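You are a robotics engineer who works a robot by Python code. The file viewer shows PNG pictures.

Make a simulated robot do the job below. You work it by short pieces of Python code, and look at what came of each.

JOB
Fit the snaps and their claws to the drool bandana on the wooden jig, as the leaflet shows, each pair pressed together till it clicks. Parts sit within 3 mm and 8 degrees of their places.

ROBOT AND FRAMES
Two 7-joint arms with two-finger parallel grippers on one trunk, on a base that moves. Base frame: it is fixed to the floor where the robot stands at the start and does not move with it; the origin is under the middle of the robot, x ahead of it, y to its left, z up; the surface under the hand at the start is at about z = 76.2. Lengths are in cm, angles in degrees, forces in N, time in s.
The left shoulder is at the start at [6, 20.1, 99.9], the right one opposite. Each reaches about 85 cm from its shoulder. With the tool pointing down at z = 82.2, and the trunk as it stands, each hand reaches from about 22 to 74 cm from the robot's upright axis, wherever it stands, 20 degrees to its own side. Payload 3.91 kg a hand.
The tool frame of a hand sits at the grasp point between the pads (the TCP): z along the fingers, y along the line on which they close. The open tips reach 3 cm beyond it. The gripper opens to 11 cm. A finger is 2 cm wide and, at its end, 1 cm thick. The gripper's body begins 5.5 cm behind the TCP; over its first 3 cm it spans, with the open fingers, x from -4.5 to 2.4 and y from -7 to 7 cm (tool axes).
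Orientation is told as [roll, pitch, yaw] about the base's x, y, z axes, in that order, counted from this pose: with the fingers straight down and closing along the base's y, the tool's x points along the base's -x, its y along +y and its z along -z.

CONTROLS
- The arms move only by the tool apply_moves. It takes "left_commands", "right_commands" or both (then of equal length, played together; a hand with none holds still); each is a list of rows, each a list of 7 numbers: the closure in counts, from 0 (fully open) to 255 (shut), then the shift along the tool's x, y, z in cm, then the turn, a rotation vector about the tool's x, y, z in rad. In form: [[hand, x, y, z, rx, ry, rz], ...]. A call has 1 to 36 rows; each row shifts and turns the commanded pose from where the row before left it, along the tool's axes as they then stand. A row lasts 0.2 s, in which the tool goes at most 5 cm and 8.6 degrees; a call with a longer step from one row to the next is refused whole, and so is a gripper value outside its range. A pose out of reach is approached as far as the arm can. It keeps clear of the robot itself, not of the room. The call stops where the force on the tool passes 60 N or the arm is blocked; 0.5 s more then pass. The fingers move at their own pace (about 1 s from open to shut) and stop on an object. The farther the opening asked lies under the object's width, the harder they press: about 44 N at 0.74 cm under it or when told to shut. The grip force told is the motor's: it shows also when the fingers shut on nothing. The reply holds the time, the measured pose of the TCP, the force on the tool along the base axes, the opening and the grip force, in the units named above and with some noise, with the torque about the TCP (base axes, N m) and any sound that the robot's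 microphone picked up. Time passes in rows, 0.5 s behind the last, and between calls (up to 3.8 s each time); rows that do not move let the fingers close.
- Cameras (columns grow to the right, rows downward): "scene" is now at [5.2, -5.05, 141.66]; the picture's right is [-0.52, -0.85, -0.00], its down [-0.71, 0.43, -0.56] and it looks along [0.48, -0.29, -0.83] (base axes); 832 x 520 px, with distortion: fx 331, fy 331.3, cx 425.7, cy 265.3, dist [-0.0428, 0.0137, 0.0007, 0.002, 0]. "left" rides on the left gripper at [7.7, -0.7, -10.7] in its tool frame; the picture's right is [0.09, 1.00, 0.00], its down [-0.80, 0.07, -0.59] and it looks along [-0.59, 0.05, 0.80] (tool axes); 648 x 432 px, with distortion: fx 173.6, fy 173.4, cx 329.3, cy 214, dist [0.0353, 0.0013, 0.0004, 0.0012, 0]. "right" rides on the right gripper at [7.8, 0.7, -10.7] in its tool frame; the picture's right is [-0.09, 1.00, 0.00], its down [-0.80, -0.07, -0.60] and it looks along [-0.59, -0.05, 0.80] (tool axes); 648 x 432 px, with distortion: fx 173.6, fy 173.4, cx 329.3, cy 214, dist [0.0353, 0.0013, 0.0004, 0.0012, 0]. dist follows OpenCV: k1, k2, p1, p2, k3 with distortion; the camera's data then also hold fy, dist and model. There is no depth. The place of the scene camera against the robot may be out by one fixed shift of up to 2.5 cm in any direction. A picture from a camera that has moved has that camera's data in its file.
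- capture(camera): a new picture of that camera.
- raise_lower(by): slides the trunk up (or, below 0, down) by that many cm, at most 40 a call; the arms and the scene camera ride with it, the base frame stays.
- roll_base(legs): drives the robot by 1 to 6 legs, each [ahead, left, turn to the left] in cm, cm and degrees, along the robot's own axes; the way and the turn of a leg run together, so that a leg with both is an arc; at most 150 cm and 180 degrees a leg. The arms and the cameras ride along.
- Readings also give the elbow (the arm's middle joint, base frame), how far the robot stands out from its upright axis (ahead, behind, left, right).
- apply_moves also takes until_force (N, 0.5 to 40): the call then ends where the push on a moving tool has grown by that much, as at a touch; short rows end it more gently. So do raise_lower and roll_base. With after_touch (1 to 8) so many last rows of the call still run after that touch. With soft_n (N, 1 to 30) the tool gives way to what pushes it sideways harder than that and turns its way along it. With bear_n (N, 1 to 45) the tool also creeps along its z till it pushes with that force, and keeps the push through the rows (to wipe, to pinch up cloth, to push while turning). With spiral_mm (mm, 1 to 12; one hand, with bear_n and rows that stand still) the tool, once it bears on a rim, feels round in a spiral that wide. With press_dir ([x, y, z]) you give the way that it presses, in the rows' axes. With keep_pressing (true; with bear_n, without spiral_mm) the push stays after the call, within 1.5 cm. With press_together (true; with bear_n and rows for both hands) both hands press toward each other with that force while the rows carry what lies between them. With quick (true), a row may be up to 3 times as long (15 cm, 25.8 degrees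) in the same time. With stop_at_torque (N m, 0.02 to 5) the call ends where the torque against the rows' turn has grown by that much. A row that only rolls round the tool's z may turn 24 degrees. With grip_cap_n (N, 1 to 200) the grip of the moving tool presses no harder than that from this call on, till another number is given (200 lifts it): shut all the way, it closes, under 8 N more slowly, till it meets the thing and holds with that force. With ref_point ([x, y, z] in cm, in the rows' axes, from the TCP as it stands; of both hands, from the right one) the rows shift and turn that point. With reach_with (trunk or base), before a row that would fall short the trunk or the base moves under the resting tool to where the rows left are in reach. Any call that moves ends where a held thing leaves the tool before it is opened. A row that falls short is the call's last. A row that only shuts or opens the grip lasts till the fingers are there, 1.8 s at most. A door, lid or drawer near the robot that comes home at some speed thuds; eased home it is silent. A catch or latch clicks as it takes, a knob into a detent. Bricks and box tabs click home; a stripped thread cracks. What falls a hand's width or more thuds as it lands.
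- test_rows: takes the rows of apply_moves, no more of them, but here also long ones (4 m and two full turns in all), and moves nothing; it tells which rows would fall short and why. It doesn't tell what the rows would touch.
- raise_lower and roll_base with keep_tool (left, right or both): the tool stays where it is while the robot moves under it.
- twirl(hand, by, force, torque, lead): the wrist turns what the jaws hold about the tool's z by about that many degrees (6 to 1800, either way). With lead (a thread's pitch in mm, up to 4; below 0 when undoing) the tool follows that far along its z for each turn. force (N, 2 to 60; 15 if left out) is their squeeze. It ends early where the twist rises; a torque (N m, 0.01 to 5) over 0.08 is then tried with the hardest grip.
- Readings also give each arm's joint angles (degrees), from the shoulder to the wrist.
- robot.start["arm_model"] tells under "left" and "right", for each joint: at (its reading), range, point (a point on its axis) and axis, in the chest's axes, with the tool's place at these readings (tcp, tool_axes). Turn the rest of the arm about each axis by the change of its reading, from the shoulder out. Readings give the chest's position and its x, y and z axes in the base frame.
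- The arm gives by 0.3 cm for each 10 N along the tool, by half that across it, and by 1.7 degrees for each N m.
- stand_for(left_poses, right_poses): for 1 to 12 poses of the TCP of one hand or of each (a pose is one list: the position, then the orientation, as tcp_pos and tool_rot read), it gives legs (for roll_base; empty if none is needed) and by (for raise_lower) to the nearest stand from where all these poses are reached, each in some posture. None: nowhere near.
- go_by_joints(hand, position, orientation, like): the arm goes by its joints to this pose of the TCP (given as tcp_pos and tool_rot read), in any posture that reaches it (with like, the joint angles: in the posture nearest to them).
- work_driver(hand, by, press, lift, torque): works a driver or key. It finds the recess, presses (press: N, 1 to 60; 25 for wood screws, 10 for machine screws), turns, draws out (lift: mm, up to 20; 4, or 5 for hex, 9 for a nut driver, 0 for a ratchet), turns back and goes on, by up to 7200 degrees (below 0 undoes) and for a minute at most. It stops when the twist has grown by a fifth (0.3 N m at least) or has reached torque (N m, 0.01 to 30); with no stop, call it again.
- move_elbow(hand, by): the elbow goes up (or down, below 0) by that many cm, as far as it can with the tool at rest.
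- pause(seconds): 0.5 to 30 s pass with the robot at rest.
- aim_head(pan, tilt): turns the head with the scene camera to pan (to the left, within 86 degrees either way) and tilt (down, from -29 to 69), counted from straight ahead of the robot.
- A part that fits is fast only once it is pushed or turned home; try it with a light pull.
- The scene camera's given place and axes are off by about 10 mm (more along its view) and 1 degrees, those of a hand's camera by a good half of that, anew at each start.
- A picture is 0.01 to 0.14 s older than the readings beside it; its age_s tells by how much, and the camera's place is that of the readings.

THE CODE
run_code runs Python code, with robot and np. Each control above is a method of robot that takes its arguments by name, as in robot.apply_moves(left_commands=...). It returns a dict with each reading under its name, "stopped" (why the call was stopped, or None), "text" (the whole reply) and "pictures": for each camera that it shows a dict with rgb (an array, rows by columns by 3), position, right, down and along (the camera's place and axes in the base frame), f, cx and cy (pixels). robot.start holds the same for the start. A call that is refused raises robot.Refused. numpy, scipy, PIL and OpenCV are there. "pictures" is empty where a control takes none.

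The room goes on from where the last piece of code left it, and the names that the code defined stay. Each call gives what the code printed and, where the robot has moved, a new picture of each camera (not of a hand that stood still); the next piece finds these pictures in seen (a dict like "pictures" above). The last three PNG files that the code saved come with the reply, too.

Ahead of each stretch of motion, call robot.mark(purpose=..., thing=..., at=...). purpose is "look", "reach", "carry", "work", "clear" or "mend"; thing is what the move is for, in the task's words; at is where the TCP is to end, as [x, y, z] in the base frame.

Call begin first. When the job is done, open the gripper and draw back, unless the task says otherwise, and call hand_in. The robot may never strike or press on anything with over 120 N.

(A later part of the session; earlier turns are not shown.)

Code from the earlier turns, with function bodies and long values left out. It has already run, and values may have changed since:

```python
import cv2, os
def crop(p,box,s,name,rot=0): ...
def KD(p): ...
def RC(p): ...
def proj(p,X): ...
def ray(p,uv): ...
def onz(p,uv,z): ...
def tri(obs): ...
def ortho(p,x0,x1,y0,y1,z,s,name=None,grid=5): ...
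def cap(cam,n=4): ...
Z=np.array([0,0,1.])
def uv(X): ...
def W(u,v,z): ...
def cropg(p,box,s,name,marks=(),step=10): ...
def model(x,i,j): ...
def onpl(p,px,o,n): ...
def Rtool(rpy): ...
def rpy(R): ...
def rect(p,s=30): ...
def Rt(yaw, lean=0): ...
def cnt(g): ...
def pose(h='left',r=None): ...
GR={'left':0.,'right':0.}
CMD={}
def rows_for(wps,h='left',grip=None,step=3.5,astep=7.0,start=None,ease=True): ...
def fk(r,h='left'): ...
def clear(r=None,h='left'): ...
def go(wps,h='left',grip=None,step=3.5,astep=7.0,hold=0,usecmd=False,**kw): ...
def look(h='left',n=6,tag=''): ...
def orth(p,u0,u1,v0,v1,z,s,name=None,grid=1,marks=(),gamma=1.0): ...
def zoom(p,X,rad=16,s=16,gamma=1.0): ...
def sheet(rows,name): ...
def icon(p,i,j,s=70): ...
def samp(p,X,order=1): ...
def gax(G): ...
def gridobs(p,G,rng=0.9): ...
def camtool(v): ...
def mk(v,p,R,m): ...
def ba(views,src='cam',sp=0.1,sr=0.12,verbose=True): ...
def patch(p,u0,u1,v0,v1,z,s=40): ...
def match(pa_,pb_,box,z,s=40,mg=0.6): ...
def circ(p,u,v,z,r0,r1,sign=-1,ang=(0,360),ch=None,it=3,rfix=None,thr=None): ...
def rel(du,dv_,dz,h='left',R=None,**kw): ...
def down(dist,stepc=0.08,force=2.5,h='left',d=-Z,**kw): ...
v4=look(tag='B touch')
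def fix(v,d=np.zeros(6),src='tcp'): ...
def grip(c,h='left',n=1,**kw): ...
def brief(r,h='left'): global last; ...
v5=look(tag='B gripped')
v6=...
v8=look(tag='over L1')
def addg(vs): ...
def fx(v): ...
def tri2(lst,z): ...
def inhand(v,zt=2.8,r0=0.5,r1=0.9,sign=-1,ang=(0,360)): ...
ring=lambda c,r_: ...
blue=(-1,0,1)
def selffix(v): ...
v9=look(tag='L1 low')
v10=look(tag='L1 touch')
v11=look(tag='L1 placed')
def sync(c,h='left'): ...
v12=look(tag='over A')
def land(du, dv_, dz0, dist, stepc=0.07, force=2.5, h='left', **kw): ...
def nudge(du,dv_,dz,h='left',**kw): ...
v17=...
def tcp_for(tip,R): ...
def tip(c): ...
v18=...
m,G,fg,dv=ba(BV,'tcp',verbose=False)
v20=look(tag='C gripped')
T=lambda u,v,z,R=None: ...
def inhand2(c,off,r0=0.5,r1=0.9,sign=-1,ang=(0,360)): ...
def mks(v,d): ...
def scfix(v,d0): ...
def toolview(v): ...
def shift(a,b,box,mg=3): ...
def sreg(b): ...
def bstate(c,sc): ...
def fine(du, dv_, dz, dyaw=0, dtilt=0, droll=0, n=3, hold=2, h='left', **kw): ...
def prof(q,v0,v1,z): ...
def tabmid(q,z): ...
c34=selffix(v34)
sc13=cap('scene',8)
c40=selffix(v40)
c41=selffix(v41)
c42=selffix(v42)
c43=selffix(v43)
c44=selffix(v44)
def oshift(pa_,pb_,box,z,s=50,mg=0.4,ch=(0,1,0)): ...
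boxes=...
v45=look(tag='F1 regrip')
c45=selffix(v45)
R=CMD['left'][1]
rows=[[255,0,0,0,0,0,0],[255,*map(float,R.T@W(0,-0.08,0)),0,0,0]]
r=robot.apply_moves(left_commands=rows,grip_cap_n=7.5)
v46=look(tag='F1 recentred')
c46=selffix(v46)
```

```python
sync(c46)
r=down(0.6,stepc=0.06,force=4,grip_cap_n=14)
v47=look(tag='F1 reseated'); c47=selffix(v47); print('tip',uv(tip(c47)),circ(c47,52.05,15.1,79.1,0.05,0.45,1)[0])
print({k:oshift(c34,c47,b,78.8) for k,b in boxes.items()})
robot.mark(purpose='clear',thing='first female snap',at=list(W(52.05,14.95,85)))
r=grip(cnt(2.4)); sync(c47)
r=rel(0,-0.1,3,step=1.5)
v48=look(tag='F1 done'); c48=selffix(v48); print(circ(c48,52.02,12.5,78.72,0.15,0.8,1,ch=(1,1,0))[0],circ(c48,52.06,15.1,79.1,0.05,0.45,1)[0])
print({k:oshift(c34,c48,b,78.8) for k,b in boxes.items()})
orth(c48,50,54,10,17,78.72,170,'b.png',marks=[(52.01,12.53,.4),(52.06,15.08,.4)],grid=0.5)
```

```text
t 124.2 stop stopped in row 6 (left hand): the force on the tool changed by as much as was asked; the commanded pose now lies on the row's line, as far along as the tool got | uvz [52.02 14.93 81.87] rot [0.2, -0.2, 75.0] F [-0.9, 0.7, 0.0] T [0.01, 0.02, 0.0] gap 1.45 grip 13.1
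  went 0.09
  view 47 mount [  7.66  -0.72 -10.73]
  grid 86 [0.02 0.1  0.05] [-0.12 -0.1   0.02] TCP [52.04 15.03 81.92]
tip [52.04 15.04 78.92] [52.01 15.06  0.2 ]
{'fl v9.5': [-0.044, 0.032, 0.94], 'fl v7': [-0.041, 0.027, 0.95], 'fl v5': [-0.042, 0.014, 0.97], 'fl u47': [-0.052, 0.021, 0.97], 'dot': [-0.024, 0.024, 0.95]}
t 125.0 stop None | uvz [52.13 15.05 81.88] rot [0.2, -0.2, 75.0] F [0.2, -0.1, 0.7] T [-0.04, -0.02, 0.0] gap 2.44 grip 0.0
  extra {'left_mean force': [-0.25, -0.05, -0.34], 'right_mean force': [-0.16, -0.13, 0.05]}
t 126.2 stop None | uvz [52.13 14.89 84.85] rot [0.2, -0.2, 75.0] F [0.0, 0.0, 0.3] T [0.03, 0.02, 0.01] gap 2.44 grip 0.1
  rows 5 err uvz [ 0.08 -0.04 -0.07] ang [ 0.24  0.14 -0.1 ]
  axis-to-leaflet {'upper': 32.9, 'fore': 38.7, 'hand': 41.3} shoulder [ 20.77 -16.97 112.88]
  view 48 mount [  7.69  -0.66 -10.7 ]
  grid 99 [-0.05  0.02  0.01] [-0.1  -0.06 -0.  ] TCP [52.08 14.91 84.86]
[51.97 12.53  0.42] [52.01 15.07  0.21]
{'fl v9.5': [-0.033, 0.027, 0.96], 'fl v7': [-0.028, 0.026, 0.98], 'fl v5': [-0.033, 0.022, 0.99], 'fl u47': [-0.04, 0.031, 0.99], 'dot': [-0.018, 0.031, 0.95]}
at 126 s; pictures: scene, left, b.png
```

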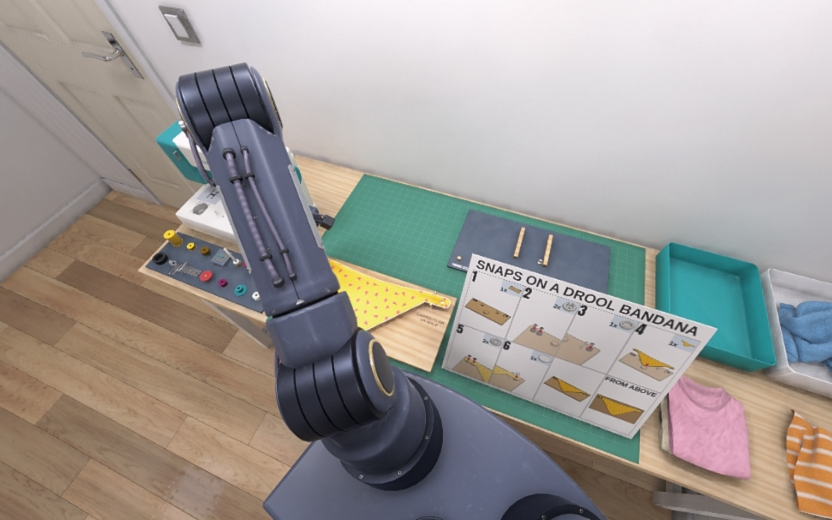

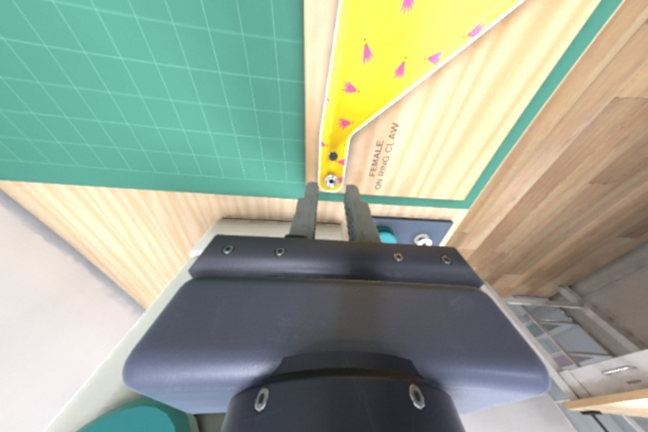

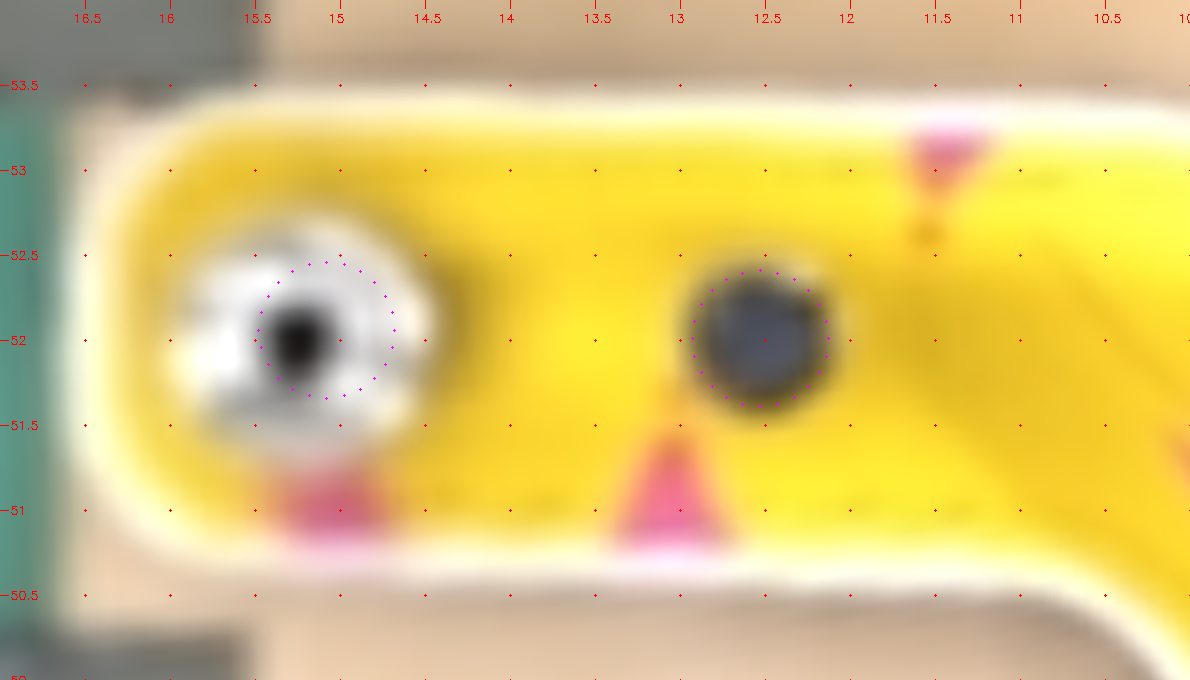

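```python
CMD['left']=(c48['P'].copy(),c48['Q'].copy()); RF=Rt(75.1)
robot.mark(purpose='reach',thing='second female snap',at=list(W(72.7,-42.38,80)))
r=go([(W(62,-8,86),RF),(W(69.5,-28,85.5),None),(W(72.6,-41,83.6),None),(W(72.7,-42.35,82.1),None)],usecmd=True)
v49=look(tag='over F2'); c49=selffix(v49); print('tip',uv(tip(c49)),rpy(c49['Q']))
print(circ(c49,72.7,-42.83,77.25,0.5,1.0,ang=(-10,190)))
sheet([[orth(c49,69.5,76,-46,-39.5,z,105,grid=0.5,marks=[(72.7,-42.83,.72)]) for z in (77.25,78.35)]],'a.png')
```

```text
t 131.4 stop None | uvz [ 72.78 -42.47  82.48] rot [0.0, 0.2, 75.0] F [0.5, 0.2, 0.5] T [-0.03, -0.01, 0.0] gap 2.44 grip 0.0
  rows 20 err uvz [ 0.08 -0.12  0.38] ang [-0.19  0.05 -0.1 ]
  axis-to-leaflet {'upper': 18.5, 'fore': 13.2, 'hand': 21.4} shoulder [ 20.99 -17.15 112.98]
  view 49 mount [  7.61  -0.79 -10.62]
  grid 42 [-0.01  0.13 -0.08] [ 0.01 -0.1   0.06] TCP [ 72.77 -42.33  82.4 ]
tip [ 72.77 -42.34  79.4 ] [-0.09  0.16 75.06]
(array([ 72.69, -42.8 ,   0.69]), 0.021500880022919944)
at 131 s; pictures: scene, left, a.png
```

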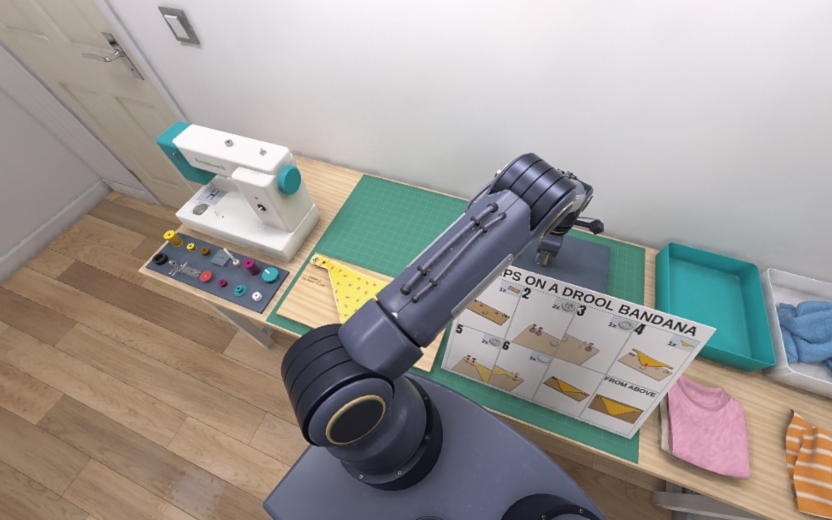

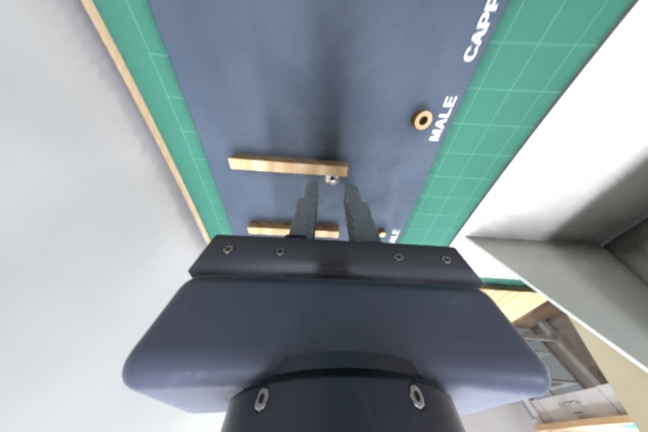

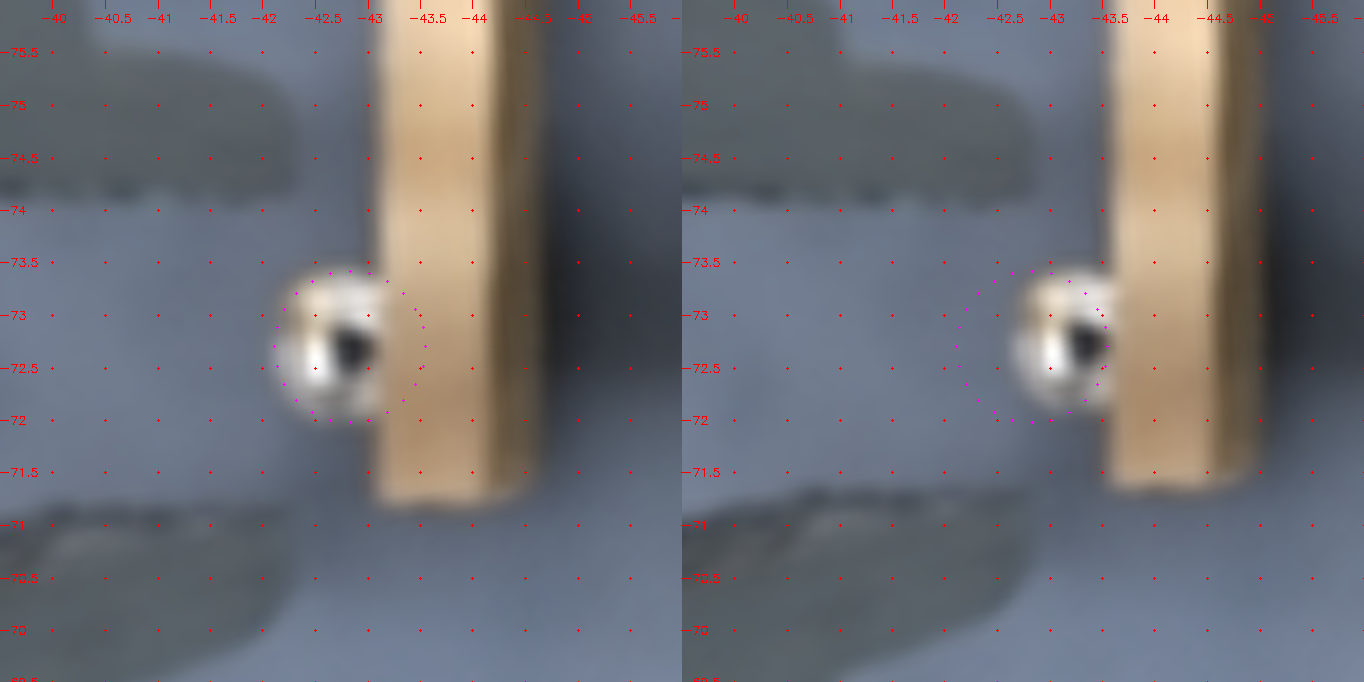

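```python
sync(c49)
r=land(-0.06,-0.05,2.1,0.8)
v50=look(tag='at F2'); c50=selffix(v50); print('tip',uv(tip(c50)))
if abs(tip(c50)[2]-77.0)<0.12:
    r=grip(255,grip_cap_n=14)
    v51=look(tag='F2 gripped'); c51=selffix(v51); print('tip',uv(tip(c51))); sync(c51)
    if 1.2<r['left_finger_gap']<1.6:
        robot.mark(purpose='carry',thing='second female snap',at=list(W(52.0,12.9,81.85)))
        r=rel(0,0.5,2.8,step=1.3)
        v52=look(tag='F2 lifted'); c52=selffix(v52); offF2=np.array([0.43,0,2.79]); print(inhand2(c52,offF2),inhand2(c52,offF2,0.05,0.45,1))
        sheet([[zoom(c,(331,190),24,13) for c in (v51,v52)]],'a.png')
```

```text
t 135.0 stop stopped in row 15 (left hand): the force on the tool changed by as much as was asked; the commanded pose now lies on the row's line, as far along as the tool got | uvz [ 72.61 -42.41  79.98] rot [0.0, 0.2, 75.0] F [0.3, 0.2, -0.1] T [-0.01, 0.01, 0.0] gap 2.44 grip 0.1
  view 50 mount [  7.76  -0.88 -10.71]
  grid 34 [0.13 0.07 0.03] [ 0.02 -0.08  0.05] TCP [ 72.74 -42.34  80.01]
tip [ 72.74 -42.35  77.01]
t 136.6 stop None | uvz [ 72.74 -42.37  80.01] rot [-0.3, -0.1, 75.0] F [-0.5, -0.2, -0.1] T [0.01, -0.02, 0.01] gap 1.37 grip 11.9
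  extra {'left_mean force': [0.2, -0.31, 0.11], 'right_mean force': [-0.11, -0.08, -0.17]}
  view 51 mount [  7.74  -0.66 -10.63]
  grid 37 [-0.07  0.05  0.04] [-0.08 -0.03  0.02] TCP [ 72.67 -42.32  80.05]
tip [ 72.69 -42.32  77.05]
t 137.8 stop None | uvz [ 72.73 -41.86  82.8 ] rot [-0.3, -0.1, 75.0] F [-0.9, 0.1, -0.5] T [0.0, 0.01, 0.02] gap 1.37 grip 12.3
  rows 5 err uvz [ 0.05 -0.04 -0.05] ang [ 0.02 -0.32 -0.1 ]
  axis-to-leaflet {'upper': 19.1, 'fore': 13.6, 'hand': 21.2} shoulder [ 20.99 -17.15 112.98]
  view 52 mount [  7.65  -0.69 -10.62]
  grid 44 [-0.09  0.03 -0.05] [-0.09 -0.07  0.01] TCP [ 72.63 -41.83  82.75]
[ 0.57 -0.    2.79  0.61  0.01] [0.44 0.14 2.78 0.32 0.02]
at 138 s; pictures: scene, left, a.png
```

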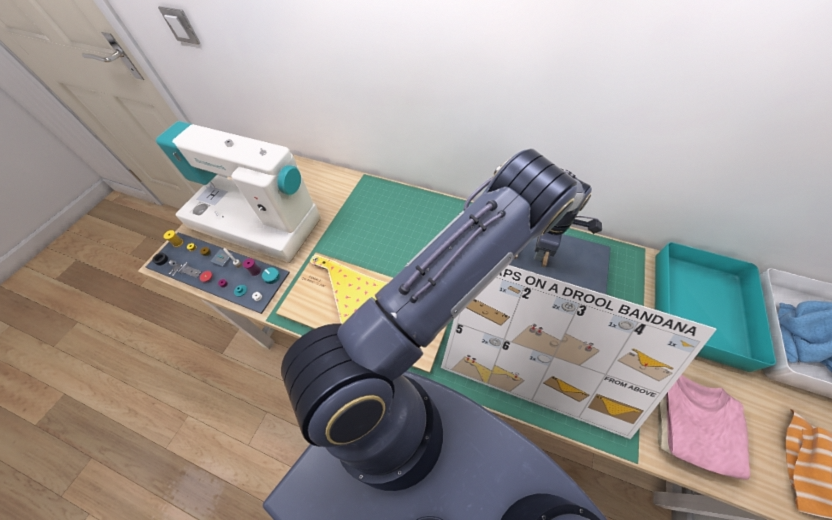

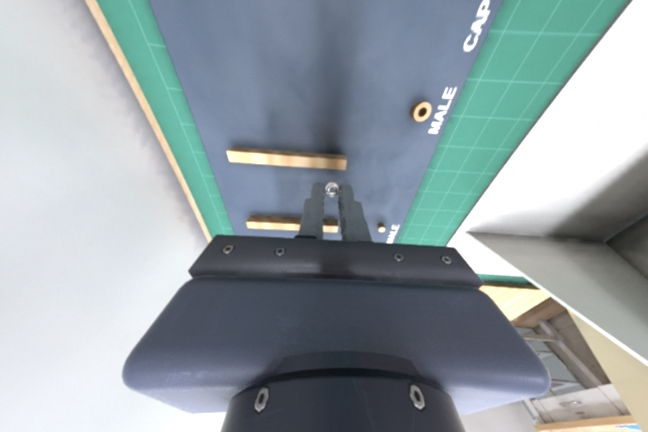

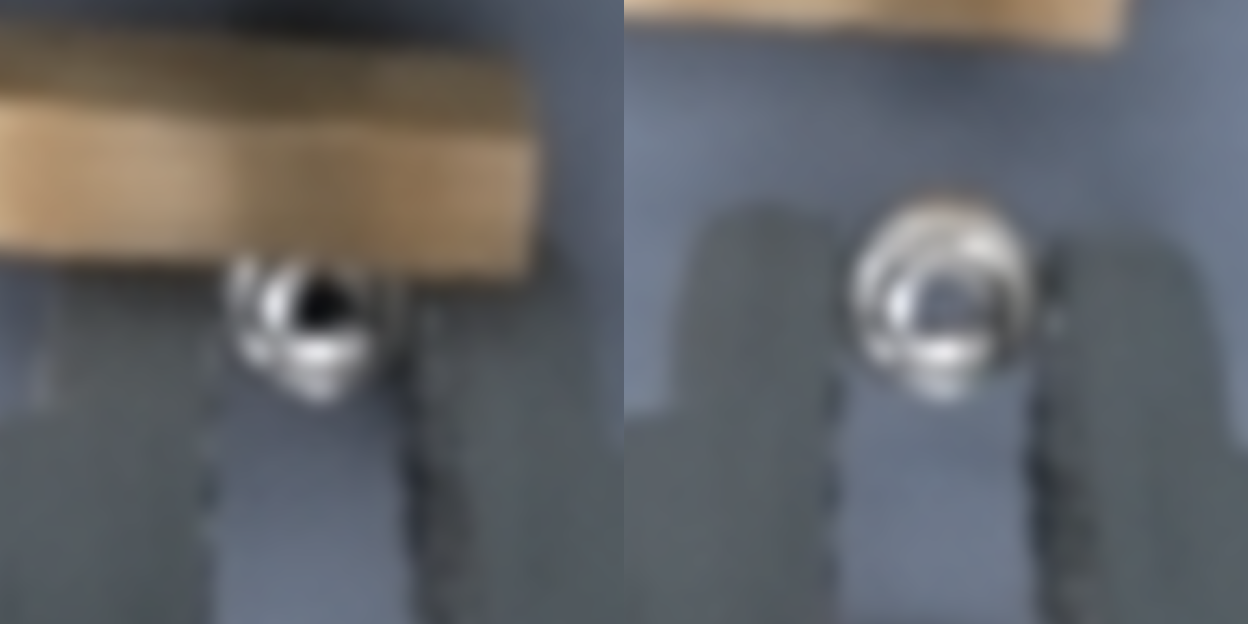

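```python
print(inhand2(c51,np.array([0.5,0,2.83]),0.05,0.3,1))
qt=mk(v52,np.zeros(3),np.eye(3),m); offF2=onz(qt,(331.6,189.2),2.83); print(offF2)
sync(c52)
tg=W(52.01,12.48,79.8)-RF@offF2
r=go([(W(69.5,-30,85),RF),(W(61.5,-10,85.5),None),(W(53.2,10.3,84.8),None),(tg,None)],usecmd=True)
v53=look(tag='F2 over L2'); c53=selffix(v53); print(uv(c53['P']+c53['Q']@offF2),rpy(c53['Q']),inhand2(c53,offF2,0.05,0.35,1),circ(c53,52.01,15.07,79.1,0.05,0.45,1)[0])
print({k:oshift(c34,c53,b,78.8) for k,b in boxes.items()})
orth(c53,50,54,10,17,78.72,170,'b.png',marks=[(52.01,12.48,.4),(52.06,15.08,.4)],grid=0.5)
```

```text
[0.39 0.03 2.83 0.2  0.01]
[0.44 0.03 2.83]
t 142.9 stop None | uvz [52.1  12.84 82.25] rot [-0.3, 0.0, 75.0] F [0.5, 0.5, -0.2] T [0.0, 0.0, 0.0] gap 1.37 grip 12.1
  rows 20 err uvz [ 0.06 -0.08 -0.38] ang [-0.08 -0.29 -0.1 ]
  axis-to-leaflet {'upper': 32.6, 'fore': 36.8, 'hand': 39.3} shoulder [ 20.82 -17.   113.13]
  view 53 mount [  7.69  -0.63 -10.92]
  grid 107 [-0.14 -0.05  0.11] [-0.11  0.04 -0.01] TCP [51.96 12.79 82.36]
[51.94 12.35 79.53] [-0.29  0.12 74.99] [0.44 0.03 2.83 0.21 0.01] [52.01 15.06  0.2 ]
{'fl v9.5': [-0.042, 0.027, 0.92], 'fl v7': [-0.041, 0.035, 0.98], 'fl v5': [-0.033, 0.024, 0.99], 'fl u47': [-0.038, 0.035, 0.99], 'dot': [-0.027, 0.014, 0.85]}
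at 143 s; pictures: scene, left, b.png
```

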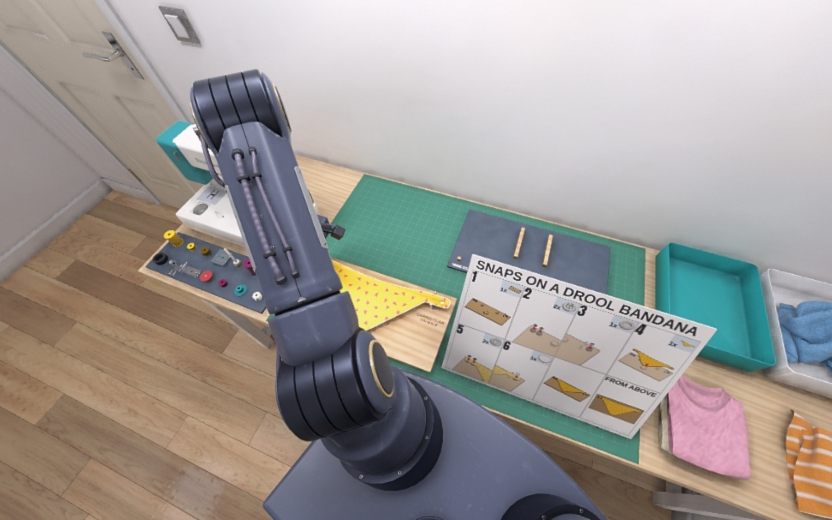

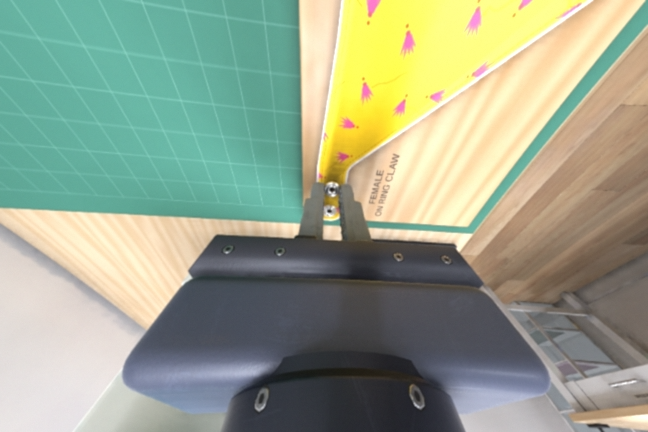

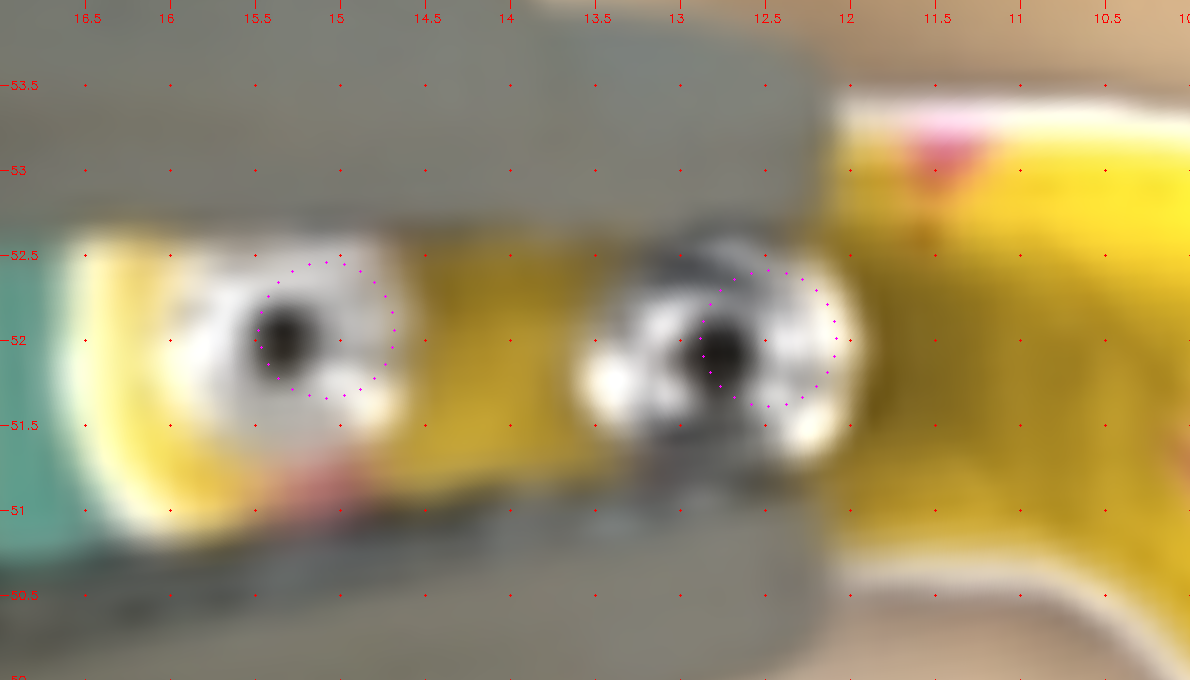

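```python
sync(c53)
robot.mark(purpose='work',thing='second female snap and ring claw',at=list(W(52.0,12.92,81.85)))
r=land(0.05,0.12,0.1,0.9,stepc=0.06,force=3)
v54=look(tag='F2 touch'); c54=selffix(v54); print(uv(c54['P']+c54['Q']@offF2),'tip',uv(tip(c54)),inhand2(c54,offF2,0.05,0.35,1),circ(c54,52.01,15.07,79.1,0.05,0.45,1)[0])
print({k:oshift(c34,c54,b,78.8) for k,b in boxes.items()})
orth(c54,50,54,10,17,78.72,170,'b.png',marks=[(52.01,12.48,.4),(52.06,15.08,.4)],grid=0.5)
```

```text
t 146.0 stop stopped in row 13 (left hand): the force on the tool changed by as much as was asked; the commanded pose now lies on the row's line, as far along as the tool got | uvz [52.04 12.87 82.01] rot [-0.2, 0.0, 75.0] F [-0.2, -0.2, -0.2] T [0.0, 0.01, 0.0] gap 1.37 grip 12.5
  extra {'heard': 'snap'}
  view 54 mount [  7.67  -0.77 -10.55]
  grid 107 [-0.03  0.01 -0.03] [-0.11  0.02  0.01] TCP [52.01 12.88 81.98]
[51.99 12.44 79.15] tip [52.02 12.87 78.98] [0.43 0.04 2.83 0.19 0.01] [51.99 15.1   0.19]
{'fl v9.5': [-0.043, 0.03, 0.93], 'fl v7': [-0.055, 0.033, 0.97], 'fl v5': [-0.048, 0.01, 0.98], 'fl u47': [-0.052, 0.023, 0.97], 'dot': [-0.018, 0.012, 0.82]}
at 146 s; pictures: scene, left, b.png
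```

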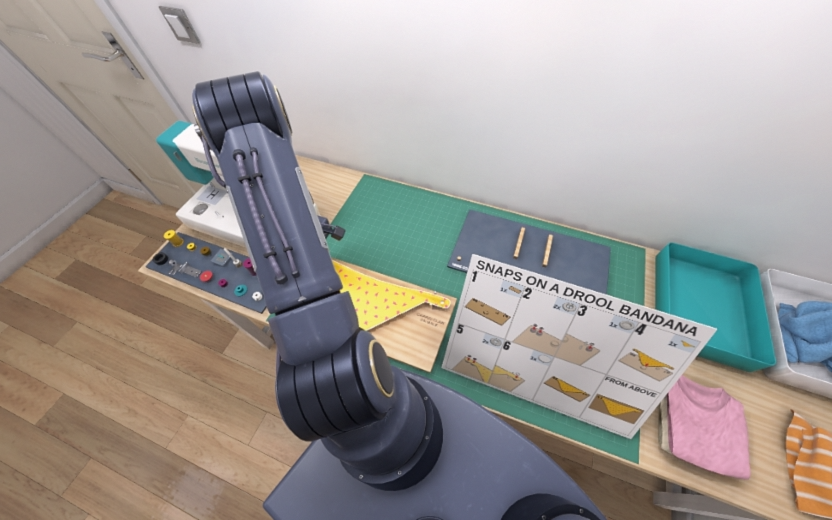

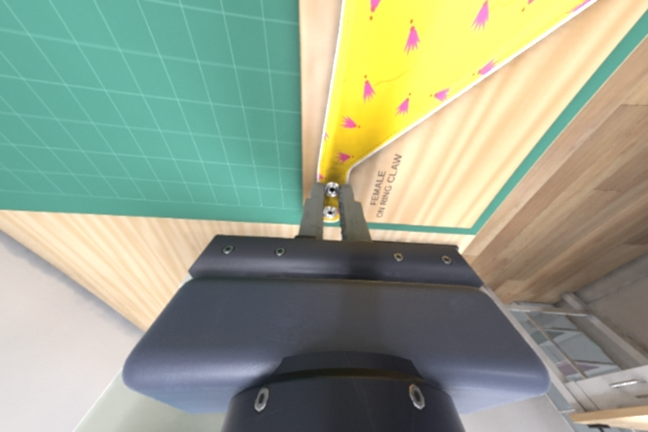

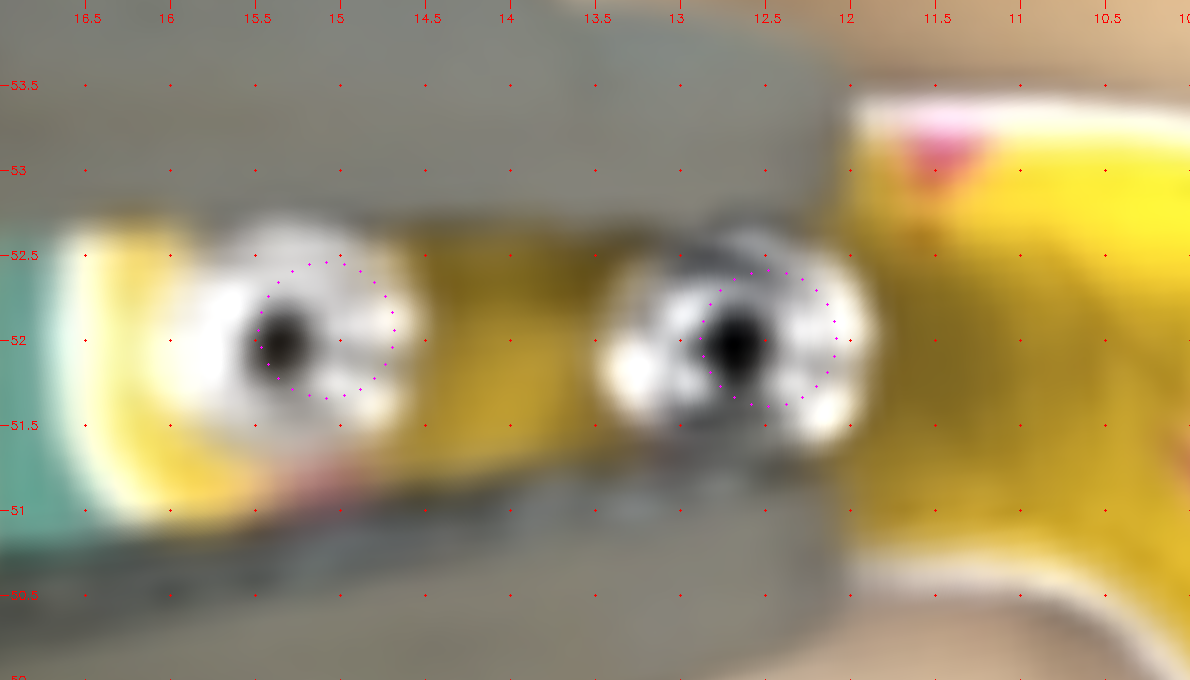

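```python
sync(c54)
r=nudge(0,0,0.1)
v55=look(tag='F2 pull'); c55=selffix(v55); print('tip',uv(tip(c55)))
print('tab shift px',shift(v54,v55,(335,148,356,168)),'other female',shift(v54,v55,(326,204,336,222)),'jig text shift px',shift(v54,v55,(368,162,402,222)))
print({k:oshift(c34,c55,b,78.8) for k,b in boxes.items()}); sync(c55)
r=down(1.1,stepc=0.08,force=11,grip_cap_n=30)
v56=look(tag='F2 pressed'); c56=selffix(v56); print(uv(c56['P']+c56['Q']@offF2),'tip',uv(tip(c56)),inhand2(c56,offF2,0.05,0.35,1))
print({k:oshift(c34,c56,b,78.8) for k,b in boxes.items()})
```

```text
t 146.2 stop None | uvz [52.04 12.87 82.01] rot [-0.2, 0.0, 75.0] F [-0.4, 1.0, -0.4] T [-0.02, 0.02, -0.05] gap 1.37 grip 12.4
  view 55 mount [  7.68  -0.78 -10.55]
  grid 107 [-0.03  0.01 -0.03] [-0.1   0.03  0.01] TCP [52.02 12.88 81.98]
tip [52.03 12.87 78.98]
tab shift px [-0.01 -0.01] other female [ 0.01 -0.02] jig text shift px [ 0.01 -0.01]
{'fl v9.5': [-0.043, 0.031, 0.93], 'fl v7': [-0.042, 0.029, 0.97], 'fl v5': [-0.042, 0.009, 0.98], 'fl u47': [-0.052, 0.022, 0.97], 'dot': [-0.017, 0.014, 0.82]}
t 148.6 stop stopped in row 9 (left hand): the force on the tool changed by as much as was asked; the commanded pose now lies on the row's line, as far along as the tool got | uvz [51.94 12.89 81.88] rot [0.0, 0.1, 74.9] F [-2.3, 1.0, 2.0] T [0.0, 0.09, -0.01] gap 1.35 grip 26.9
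  went 0.13
  view 56 mount [  7.7   -1.03 -10.71]
  grid 105 [0.12 0.03 0.02] [-0.05  0.04  0.08] TCP [52.05 12.91 81.9 ]
[52.02 12.47 79.07] tip [52.05 12.91 78.9 ] [0.44 0.03 2.83 0.21 0.01]
{'fl v9.5': [-0.039, 0.019, 0.93], 'fl v7': [-0.034, 0.021, 0.98], 'fl v5': [-0.037, 0.012, 0.98], 'fl u47': [-0.041, 0.026, 0.98], 'dot': [-0.014, -0.007, 0.82]}
at 152 s; pictures: scene
```

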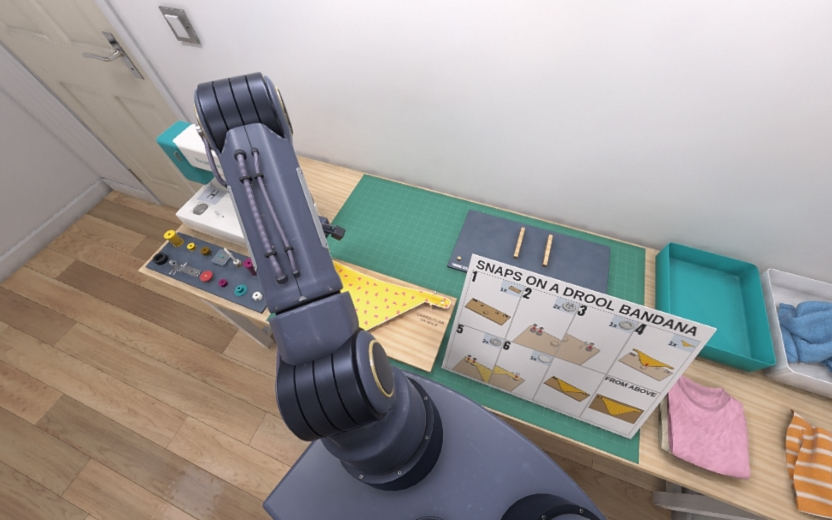

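```python
print('tab shift px',shift(v56,v55,(335,148,356,168)),'other female',shift(v56,v55,(326,204,336,222)),'jig text shift px',shift(v56,v55,(368,162,402,222)))
robot.mark(purpose='clear',thing='second female snap',at=list(W(52.05,12.8,85)))
r=grip(cnt(2.5),grip_cap_n=14); sync(c56)
r=rel(0,-0.1,3,step=1.5)
v57=look(tag='F2 done'); c57=selffix(v57); print([circ(c57,52.0,v,79.1,0.05,0.45,1)[0] for v in (15.07,12.47)])
print({k:oshift(c34,c57,b,78.8) for k,b in boxes.items()})
orth(c57,50,54,10,17,79.1,170,'b.png',marks=[(52.0,12.45,.72),(52.04,15.05,.72)],grid=0.5)
sheet([[orth(fx(v),64,67.5,-57.7,-54.2,78.08,100,grid=0.5,gamma=0.7) for v in vs] for vs in ((v4,v5,v18,v20),)],'a.png')
```

```text
tab shift px [-0.4   0.19] other female [-0.44 -0.27] jig text shift px [-0.38  0.02]
t 152.3 stop None | uvz [52.08 12.96 81.71] rot [-0.3, -0.1, 74.9] F [-0.4, 0.8, 2.3] T [0.0, 0.04, 0.04] gap 2.56 grip 0.1
  extra {'left_mean force': [-1.4, 0.42, 2.56], 'right_mean force': [0.13, -0.53, -0.04]}
t 153.7 stop None | uvz [52.01 12.73 84.82] rot [-0.4, -0.1, 75.0] F [-0.1, -0.1, 0.3] T [0.01, 0.01, 0.01] gap 2.56 grip 0.1
  rows 5 err uvz [-0.05 -0.08 -0.08] ang [-0.01 -0.41 -0.1 ]
  axis-to-leaflet {'upper': 33.0, 'fore': 37.3, 'hand': 39.2} shoulder [ 20.82 -17.   113.13]
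  view 57 mount [  7.64  -0.87 -10.78]
  grid 122 [-0.01  0.13  0.03] [-0.07 -0.01 -0.03] TCP [51.99 12.86 84.85]
[array([51.89, 15.06,  0.2 ]), array([51.86, 12.48,  0.19])]
{'fl v9.5': [-0.193, 0.016, 0.96], 'fl v7': [-0.175, 0.015, 0.99], 'fl v5': [-0.155, 0.007, 0.99], 'fl u47': [-0.157, -0.01, 0.99], 'dot': [-0.207, 0.02, 0.84]}
at 154 s; pictures: scene, left, b.png, a.png
```

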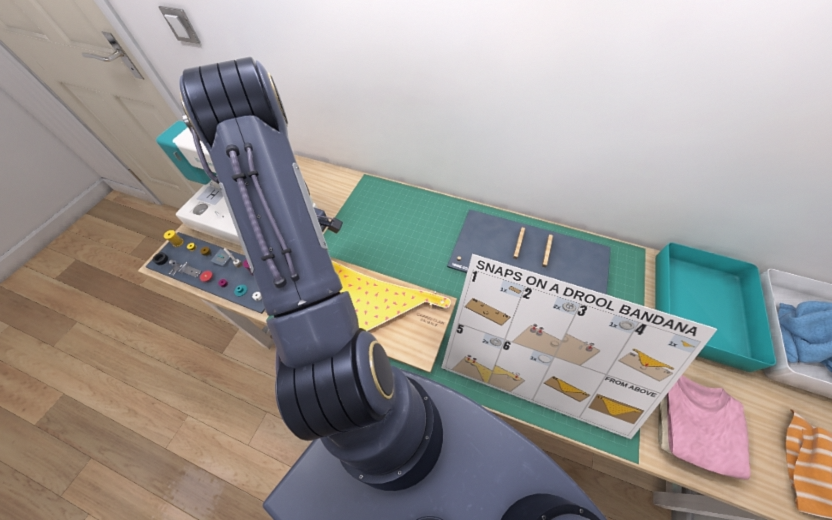

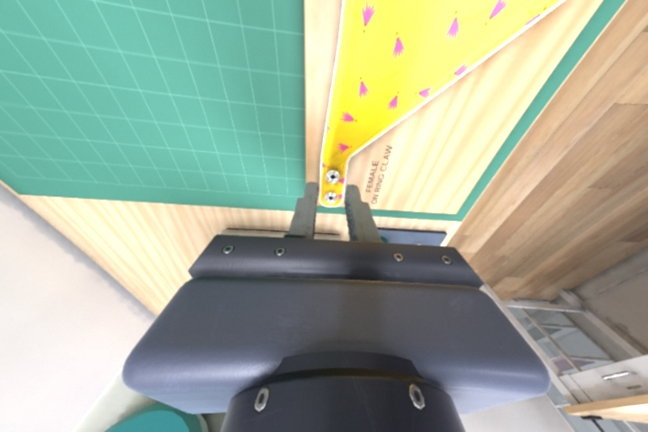

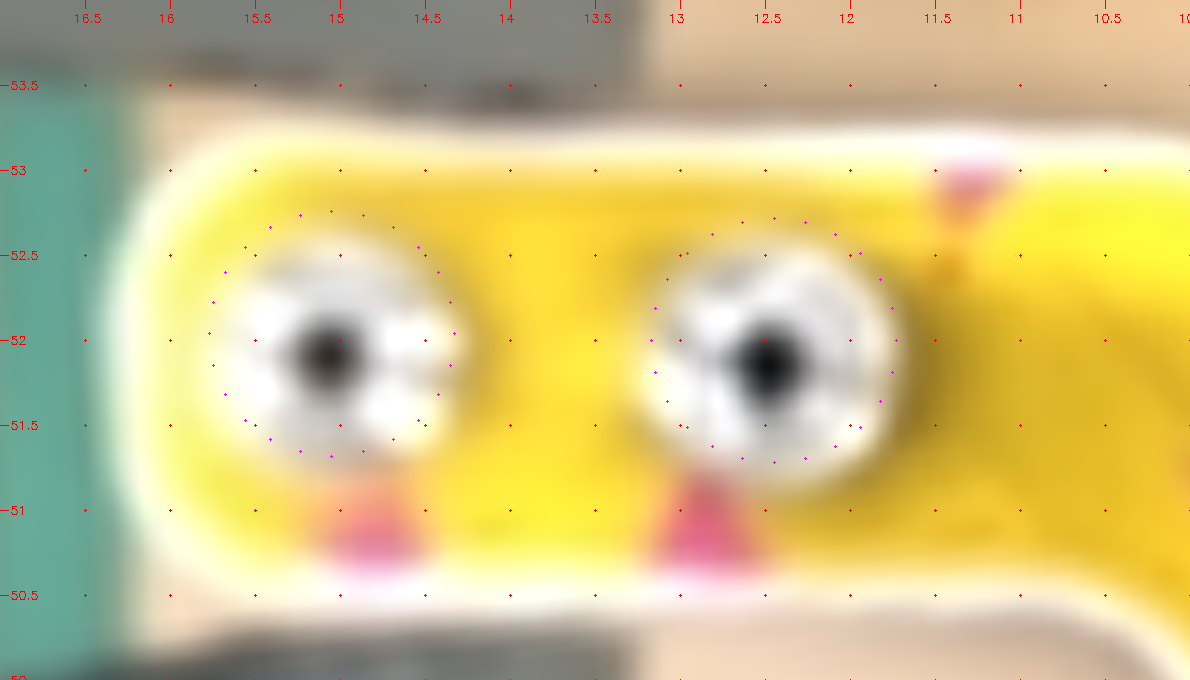

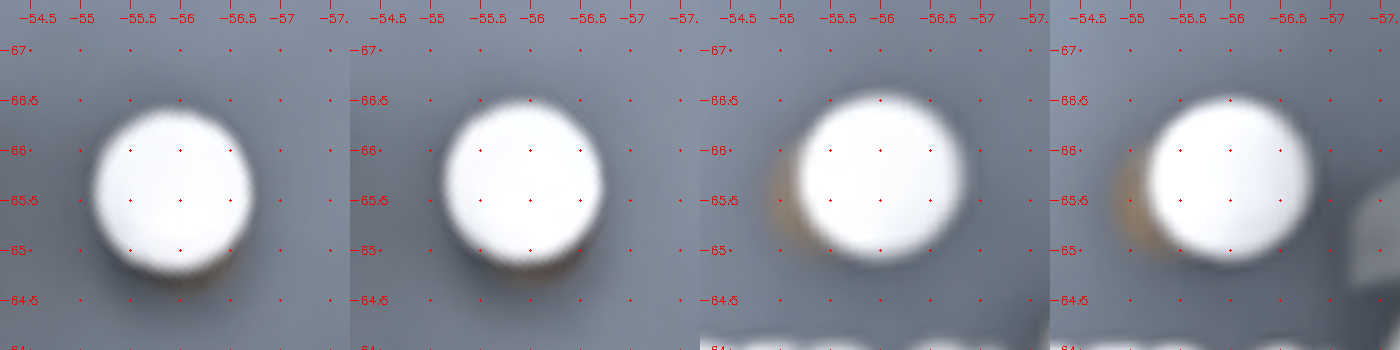

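```python
print('text',oshift(c34,c57,(46,48.2,10,14),77.3),oshift(fx(v17),c57,(46,48.2,10,14),77.3))
sc14=cap('scene',8); print(tabmid(sreg(sc13),78.75),tabmid(sreg(sc14),78.75))
c17=fx(v17); c11=fx(v11)
print('dies',[circ(c17,52,v,78.5,0.85,1.3,-1,ch=blue)[0] for v in (15.05,12.45)],circ(c11,52,12.45,78.5,0.85,1.3,-1,ch=blue)[0])
sheet([[orth(c,49.5,55.5,9,18,78.8,75,grid=0.5) for c in (c34,c57)]],'a.png')
```

```text
text [0.022, -0.009, 0.85] [0.017, -0.003, 0.94]
  reg [[0.28, -0.02], [0.35, -0.04], [0.25, -0.06]]
  reg [[0.14, 0.29], [0.19, 0.42], [0.27, 0.21]]
[50.64 52.86 51.75] [50.64 52.84 51.74]
dies [array([51.96, 15.  ,  1.07]), array([51.91, 12.46,  1.06])] [51.92 12.46  1.05]
at 154 s; pictures: a.png
```

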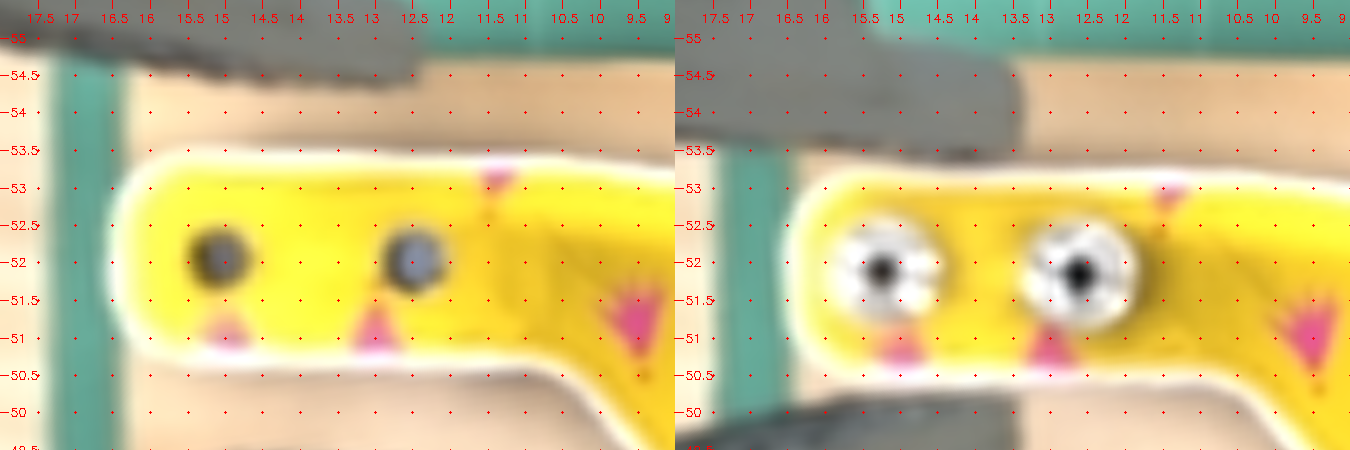

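```python
cs=[selffix(v) for v in (v8,v9,v10,v11,v17)]
for c in cs[:4]: print(circ(c,52,12.45,78.5,0.7,1.3,-1,ch=blue)[0],circ(c,52,12.45,78.5,0.8,1.3,1,ang=list(range(-25,50,5))+list(range(130,210,5)),rfix=1.04)[0],oshift(c,c57,(46,48.2,10,14),77.3))
print('claws',[circ(cs[4],52,v,78.68,0.5,0.95)[0] for v in (15.05,12.45)])
mk2=[(51.97,15.05,1.04),(51.93,12.45,1.04)]
sheet([[orth(c,50,54,10,17,z,150,grid=0.5,marks=mk2)] for c,z in ((cs[4],78.5),(c57,78.8))],'a.png')
```

```text
grid 100 [-0.05 -0.02 -0.  ] [-0.06 -0.02 -0.02] TCP [51.57 14.62 84.27]
  grid 83 [-0.06 -0.1  -0.03] [-0.06 -0.01  0.  ] TCP [51.95 15.   81.83]
  grid 83 [-0.09  0.06 -0.01] [-0.04 -0.01  0.01] TCP [52.01 14.99 81.57]
  grid 98 [0.08 0.02 0.08] [-0.04  0.04 -0.01] TCP [51.95 15.04 84.47]
  grid 122 [ 0.04 -0.07 -0.02] [-0.04 -0.04  0.01] TCP [52.   12.48 84.57]
[51.91 12.46  1.04] [51.9  12.48  1.04] [0.038, -0.002, 0.94]
[51.92 12.46  1.04] [51.91 12.5   1.04] [0.028, -0.008, 0.91]
[51.92 12.46  1.04] [51.92 12.47  1.04] [0.032, -0.006, 0.9]
[51.92 12.45  1.05] [51.91 12.45  1.04] [0.026, 0.01, 0.93]
claws [array([52.02, 15.05,  0.71]), array([51.97, 12.48,  0.7 ])]
at 154 s; pictures: a.png
```

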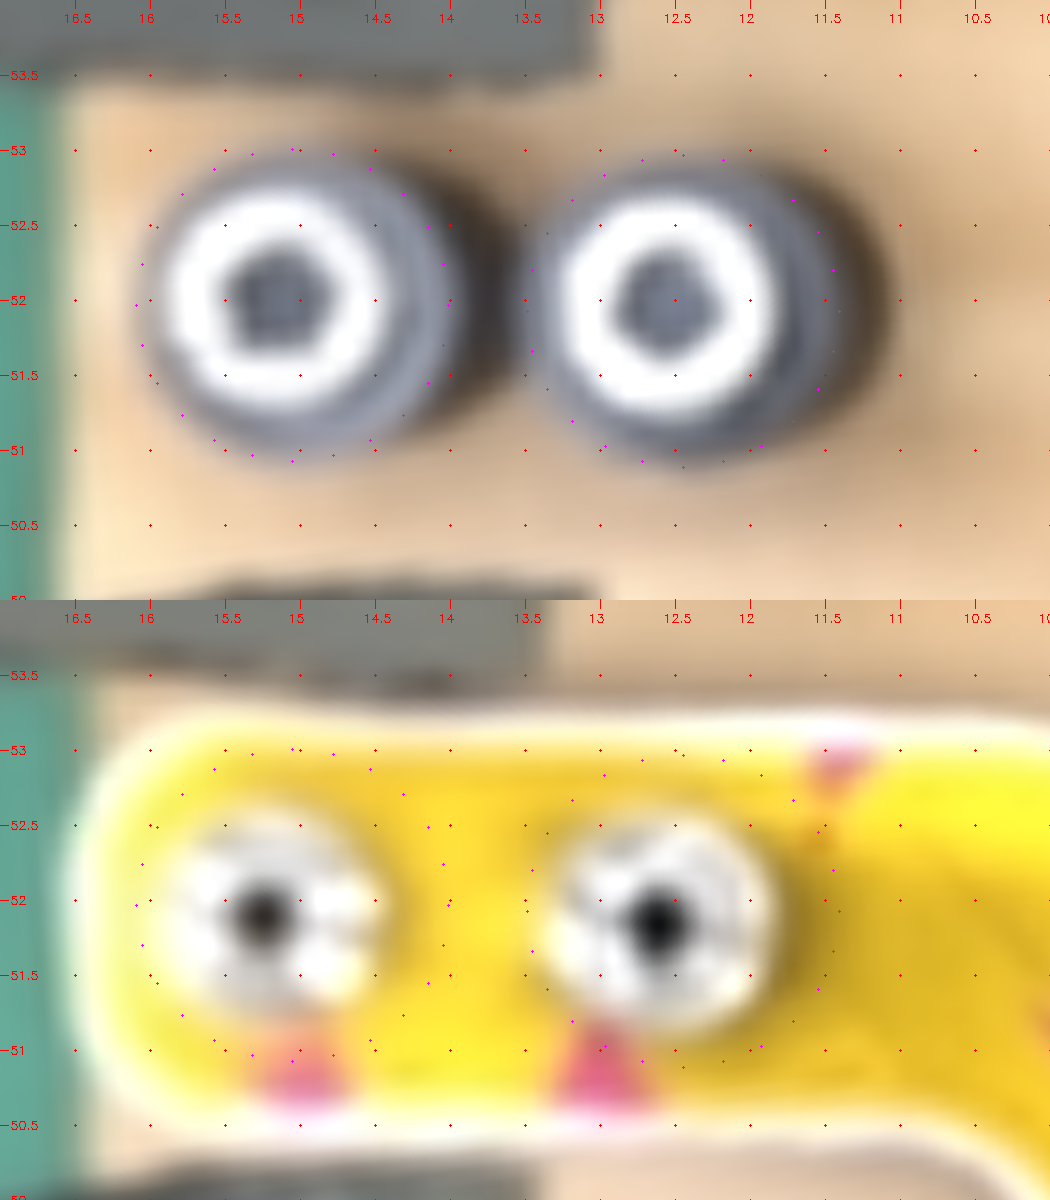

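```python
print('male peg',tri2([(fx(v),*circ(fx(v),65.8,-48.5,77.9,0.45,0.95)[0][:2]) for v in (v6,v12,v18,v49)],77.9))
CMD['left']=(c57['P'].copy(),c57['Q'].copy())
RM=Rtool([0,-4.5,-104]); RD=Rtool([0,-4.5,-102])
tgt=tcp_for(W(65.73,-55.9,81.2),RM)
wps=[(W(60,0,87),Rt(35)),(W(66,-19,87.5),Rt(-30)),(W(67.5,-42,87),Rtool([0,-2.5,-82])),(tgt,RM)]
rows,end,pts=rows_for(wps+[(tgt-3.4*Z,None)],start=CMD['left'],astep=7.8); t=robot.test_rows(left_commands=rows)['text']; print(len(rows),t)
if t.startswith('every'):
    robot.mark(purpose='reach',thing='capped claw',at=list(tcp_for(W(65.73,-55.98,77.92),RM)))
    r=go(wps,usecmd=True,astep=7.8,grip=cnt(2.5))
    v58=look(tag='over cap'); c58=selffix(v58); kC,e=circ(c58,65.73,-55.98,78.08,0.5,1.0); print(uv(tip(c58)),kC,e)
    orth(c58,63,68.5,-59,-53,78.08,150,'a.png',marks=[kC],grid=0.5)
```

```text
male peg (array([ 65.82, -48.51,  77.86]), [array([0.7, 0.4]), array([-0.3, -0.3]), array([-0.3,  0.7]), array([-0.4, -0.5])])
28 every row is in reach
t 159.7 stop None | uvz [ 66.05 -55.76  84.23] rot [-0.4, -4.5, -104.0] F [0.1, -0.5, 0.7] T [0.01, 0.0, 0.0] gap 2.56 grip 0.1
  rows 27 err uvz [ 0.32 -0.09  0.04] ang [ 0.1   0.39 -0.03]
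  axis-to-leaflet {'upper': 16.6, 'fore': 11.7, 'hand': 15.0} shoulder [ 21.   -17.1  113.11]
  view 58 mount [  7.66  -0.64 -10.72]
  grid 69 [-0.02  0.02  0.09] [-0.04 -0.06  0.13] TCP [ 66.03 -55.74  84.32]
[ 66.02 -55.98  81.33] [ 65.78 -56.     0.79] 0.013905385154800954
at 160 s; pictures: scene, left, a.png
```

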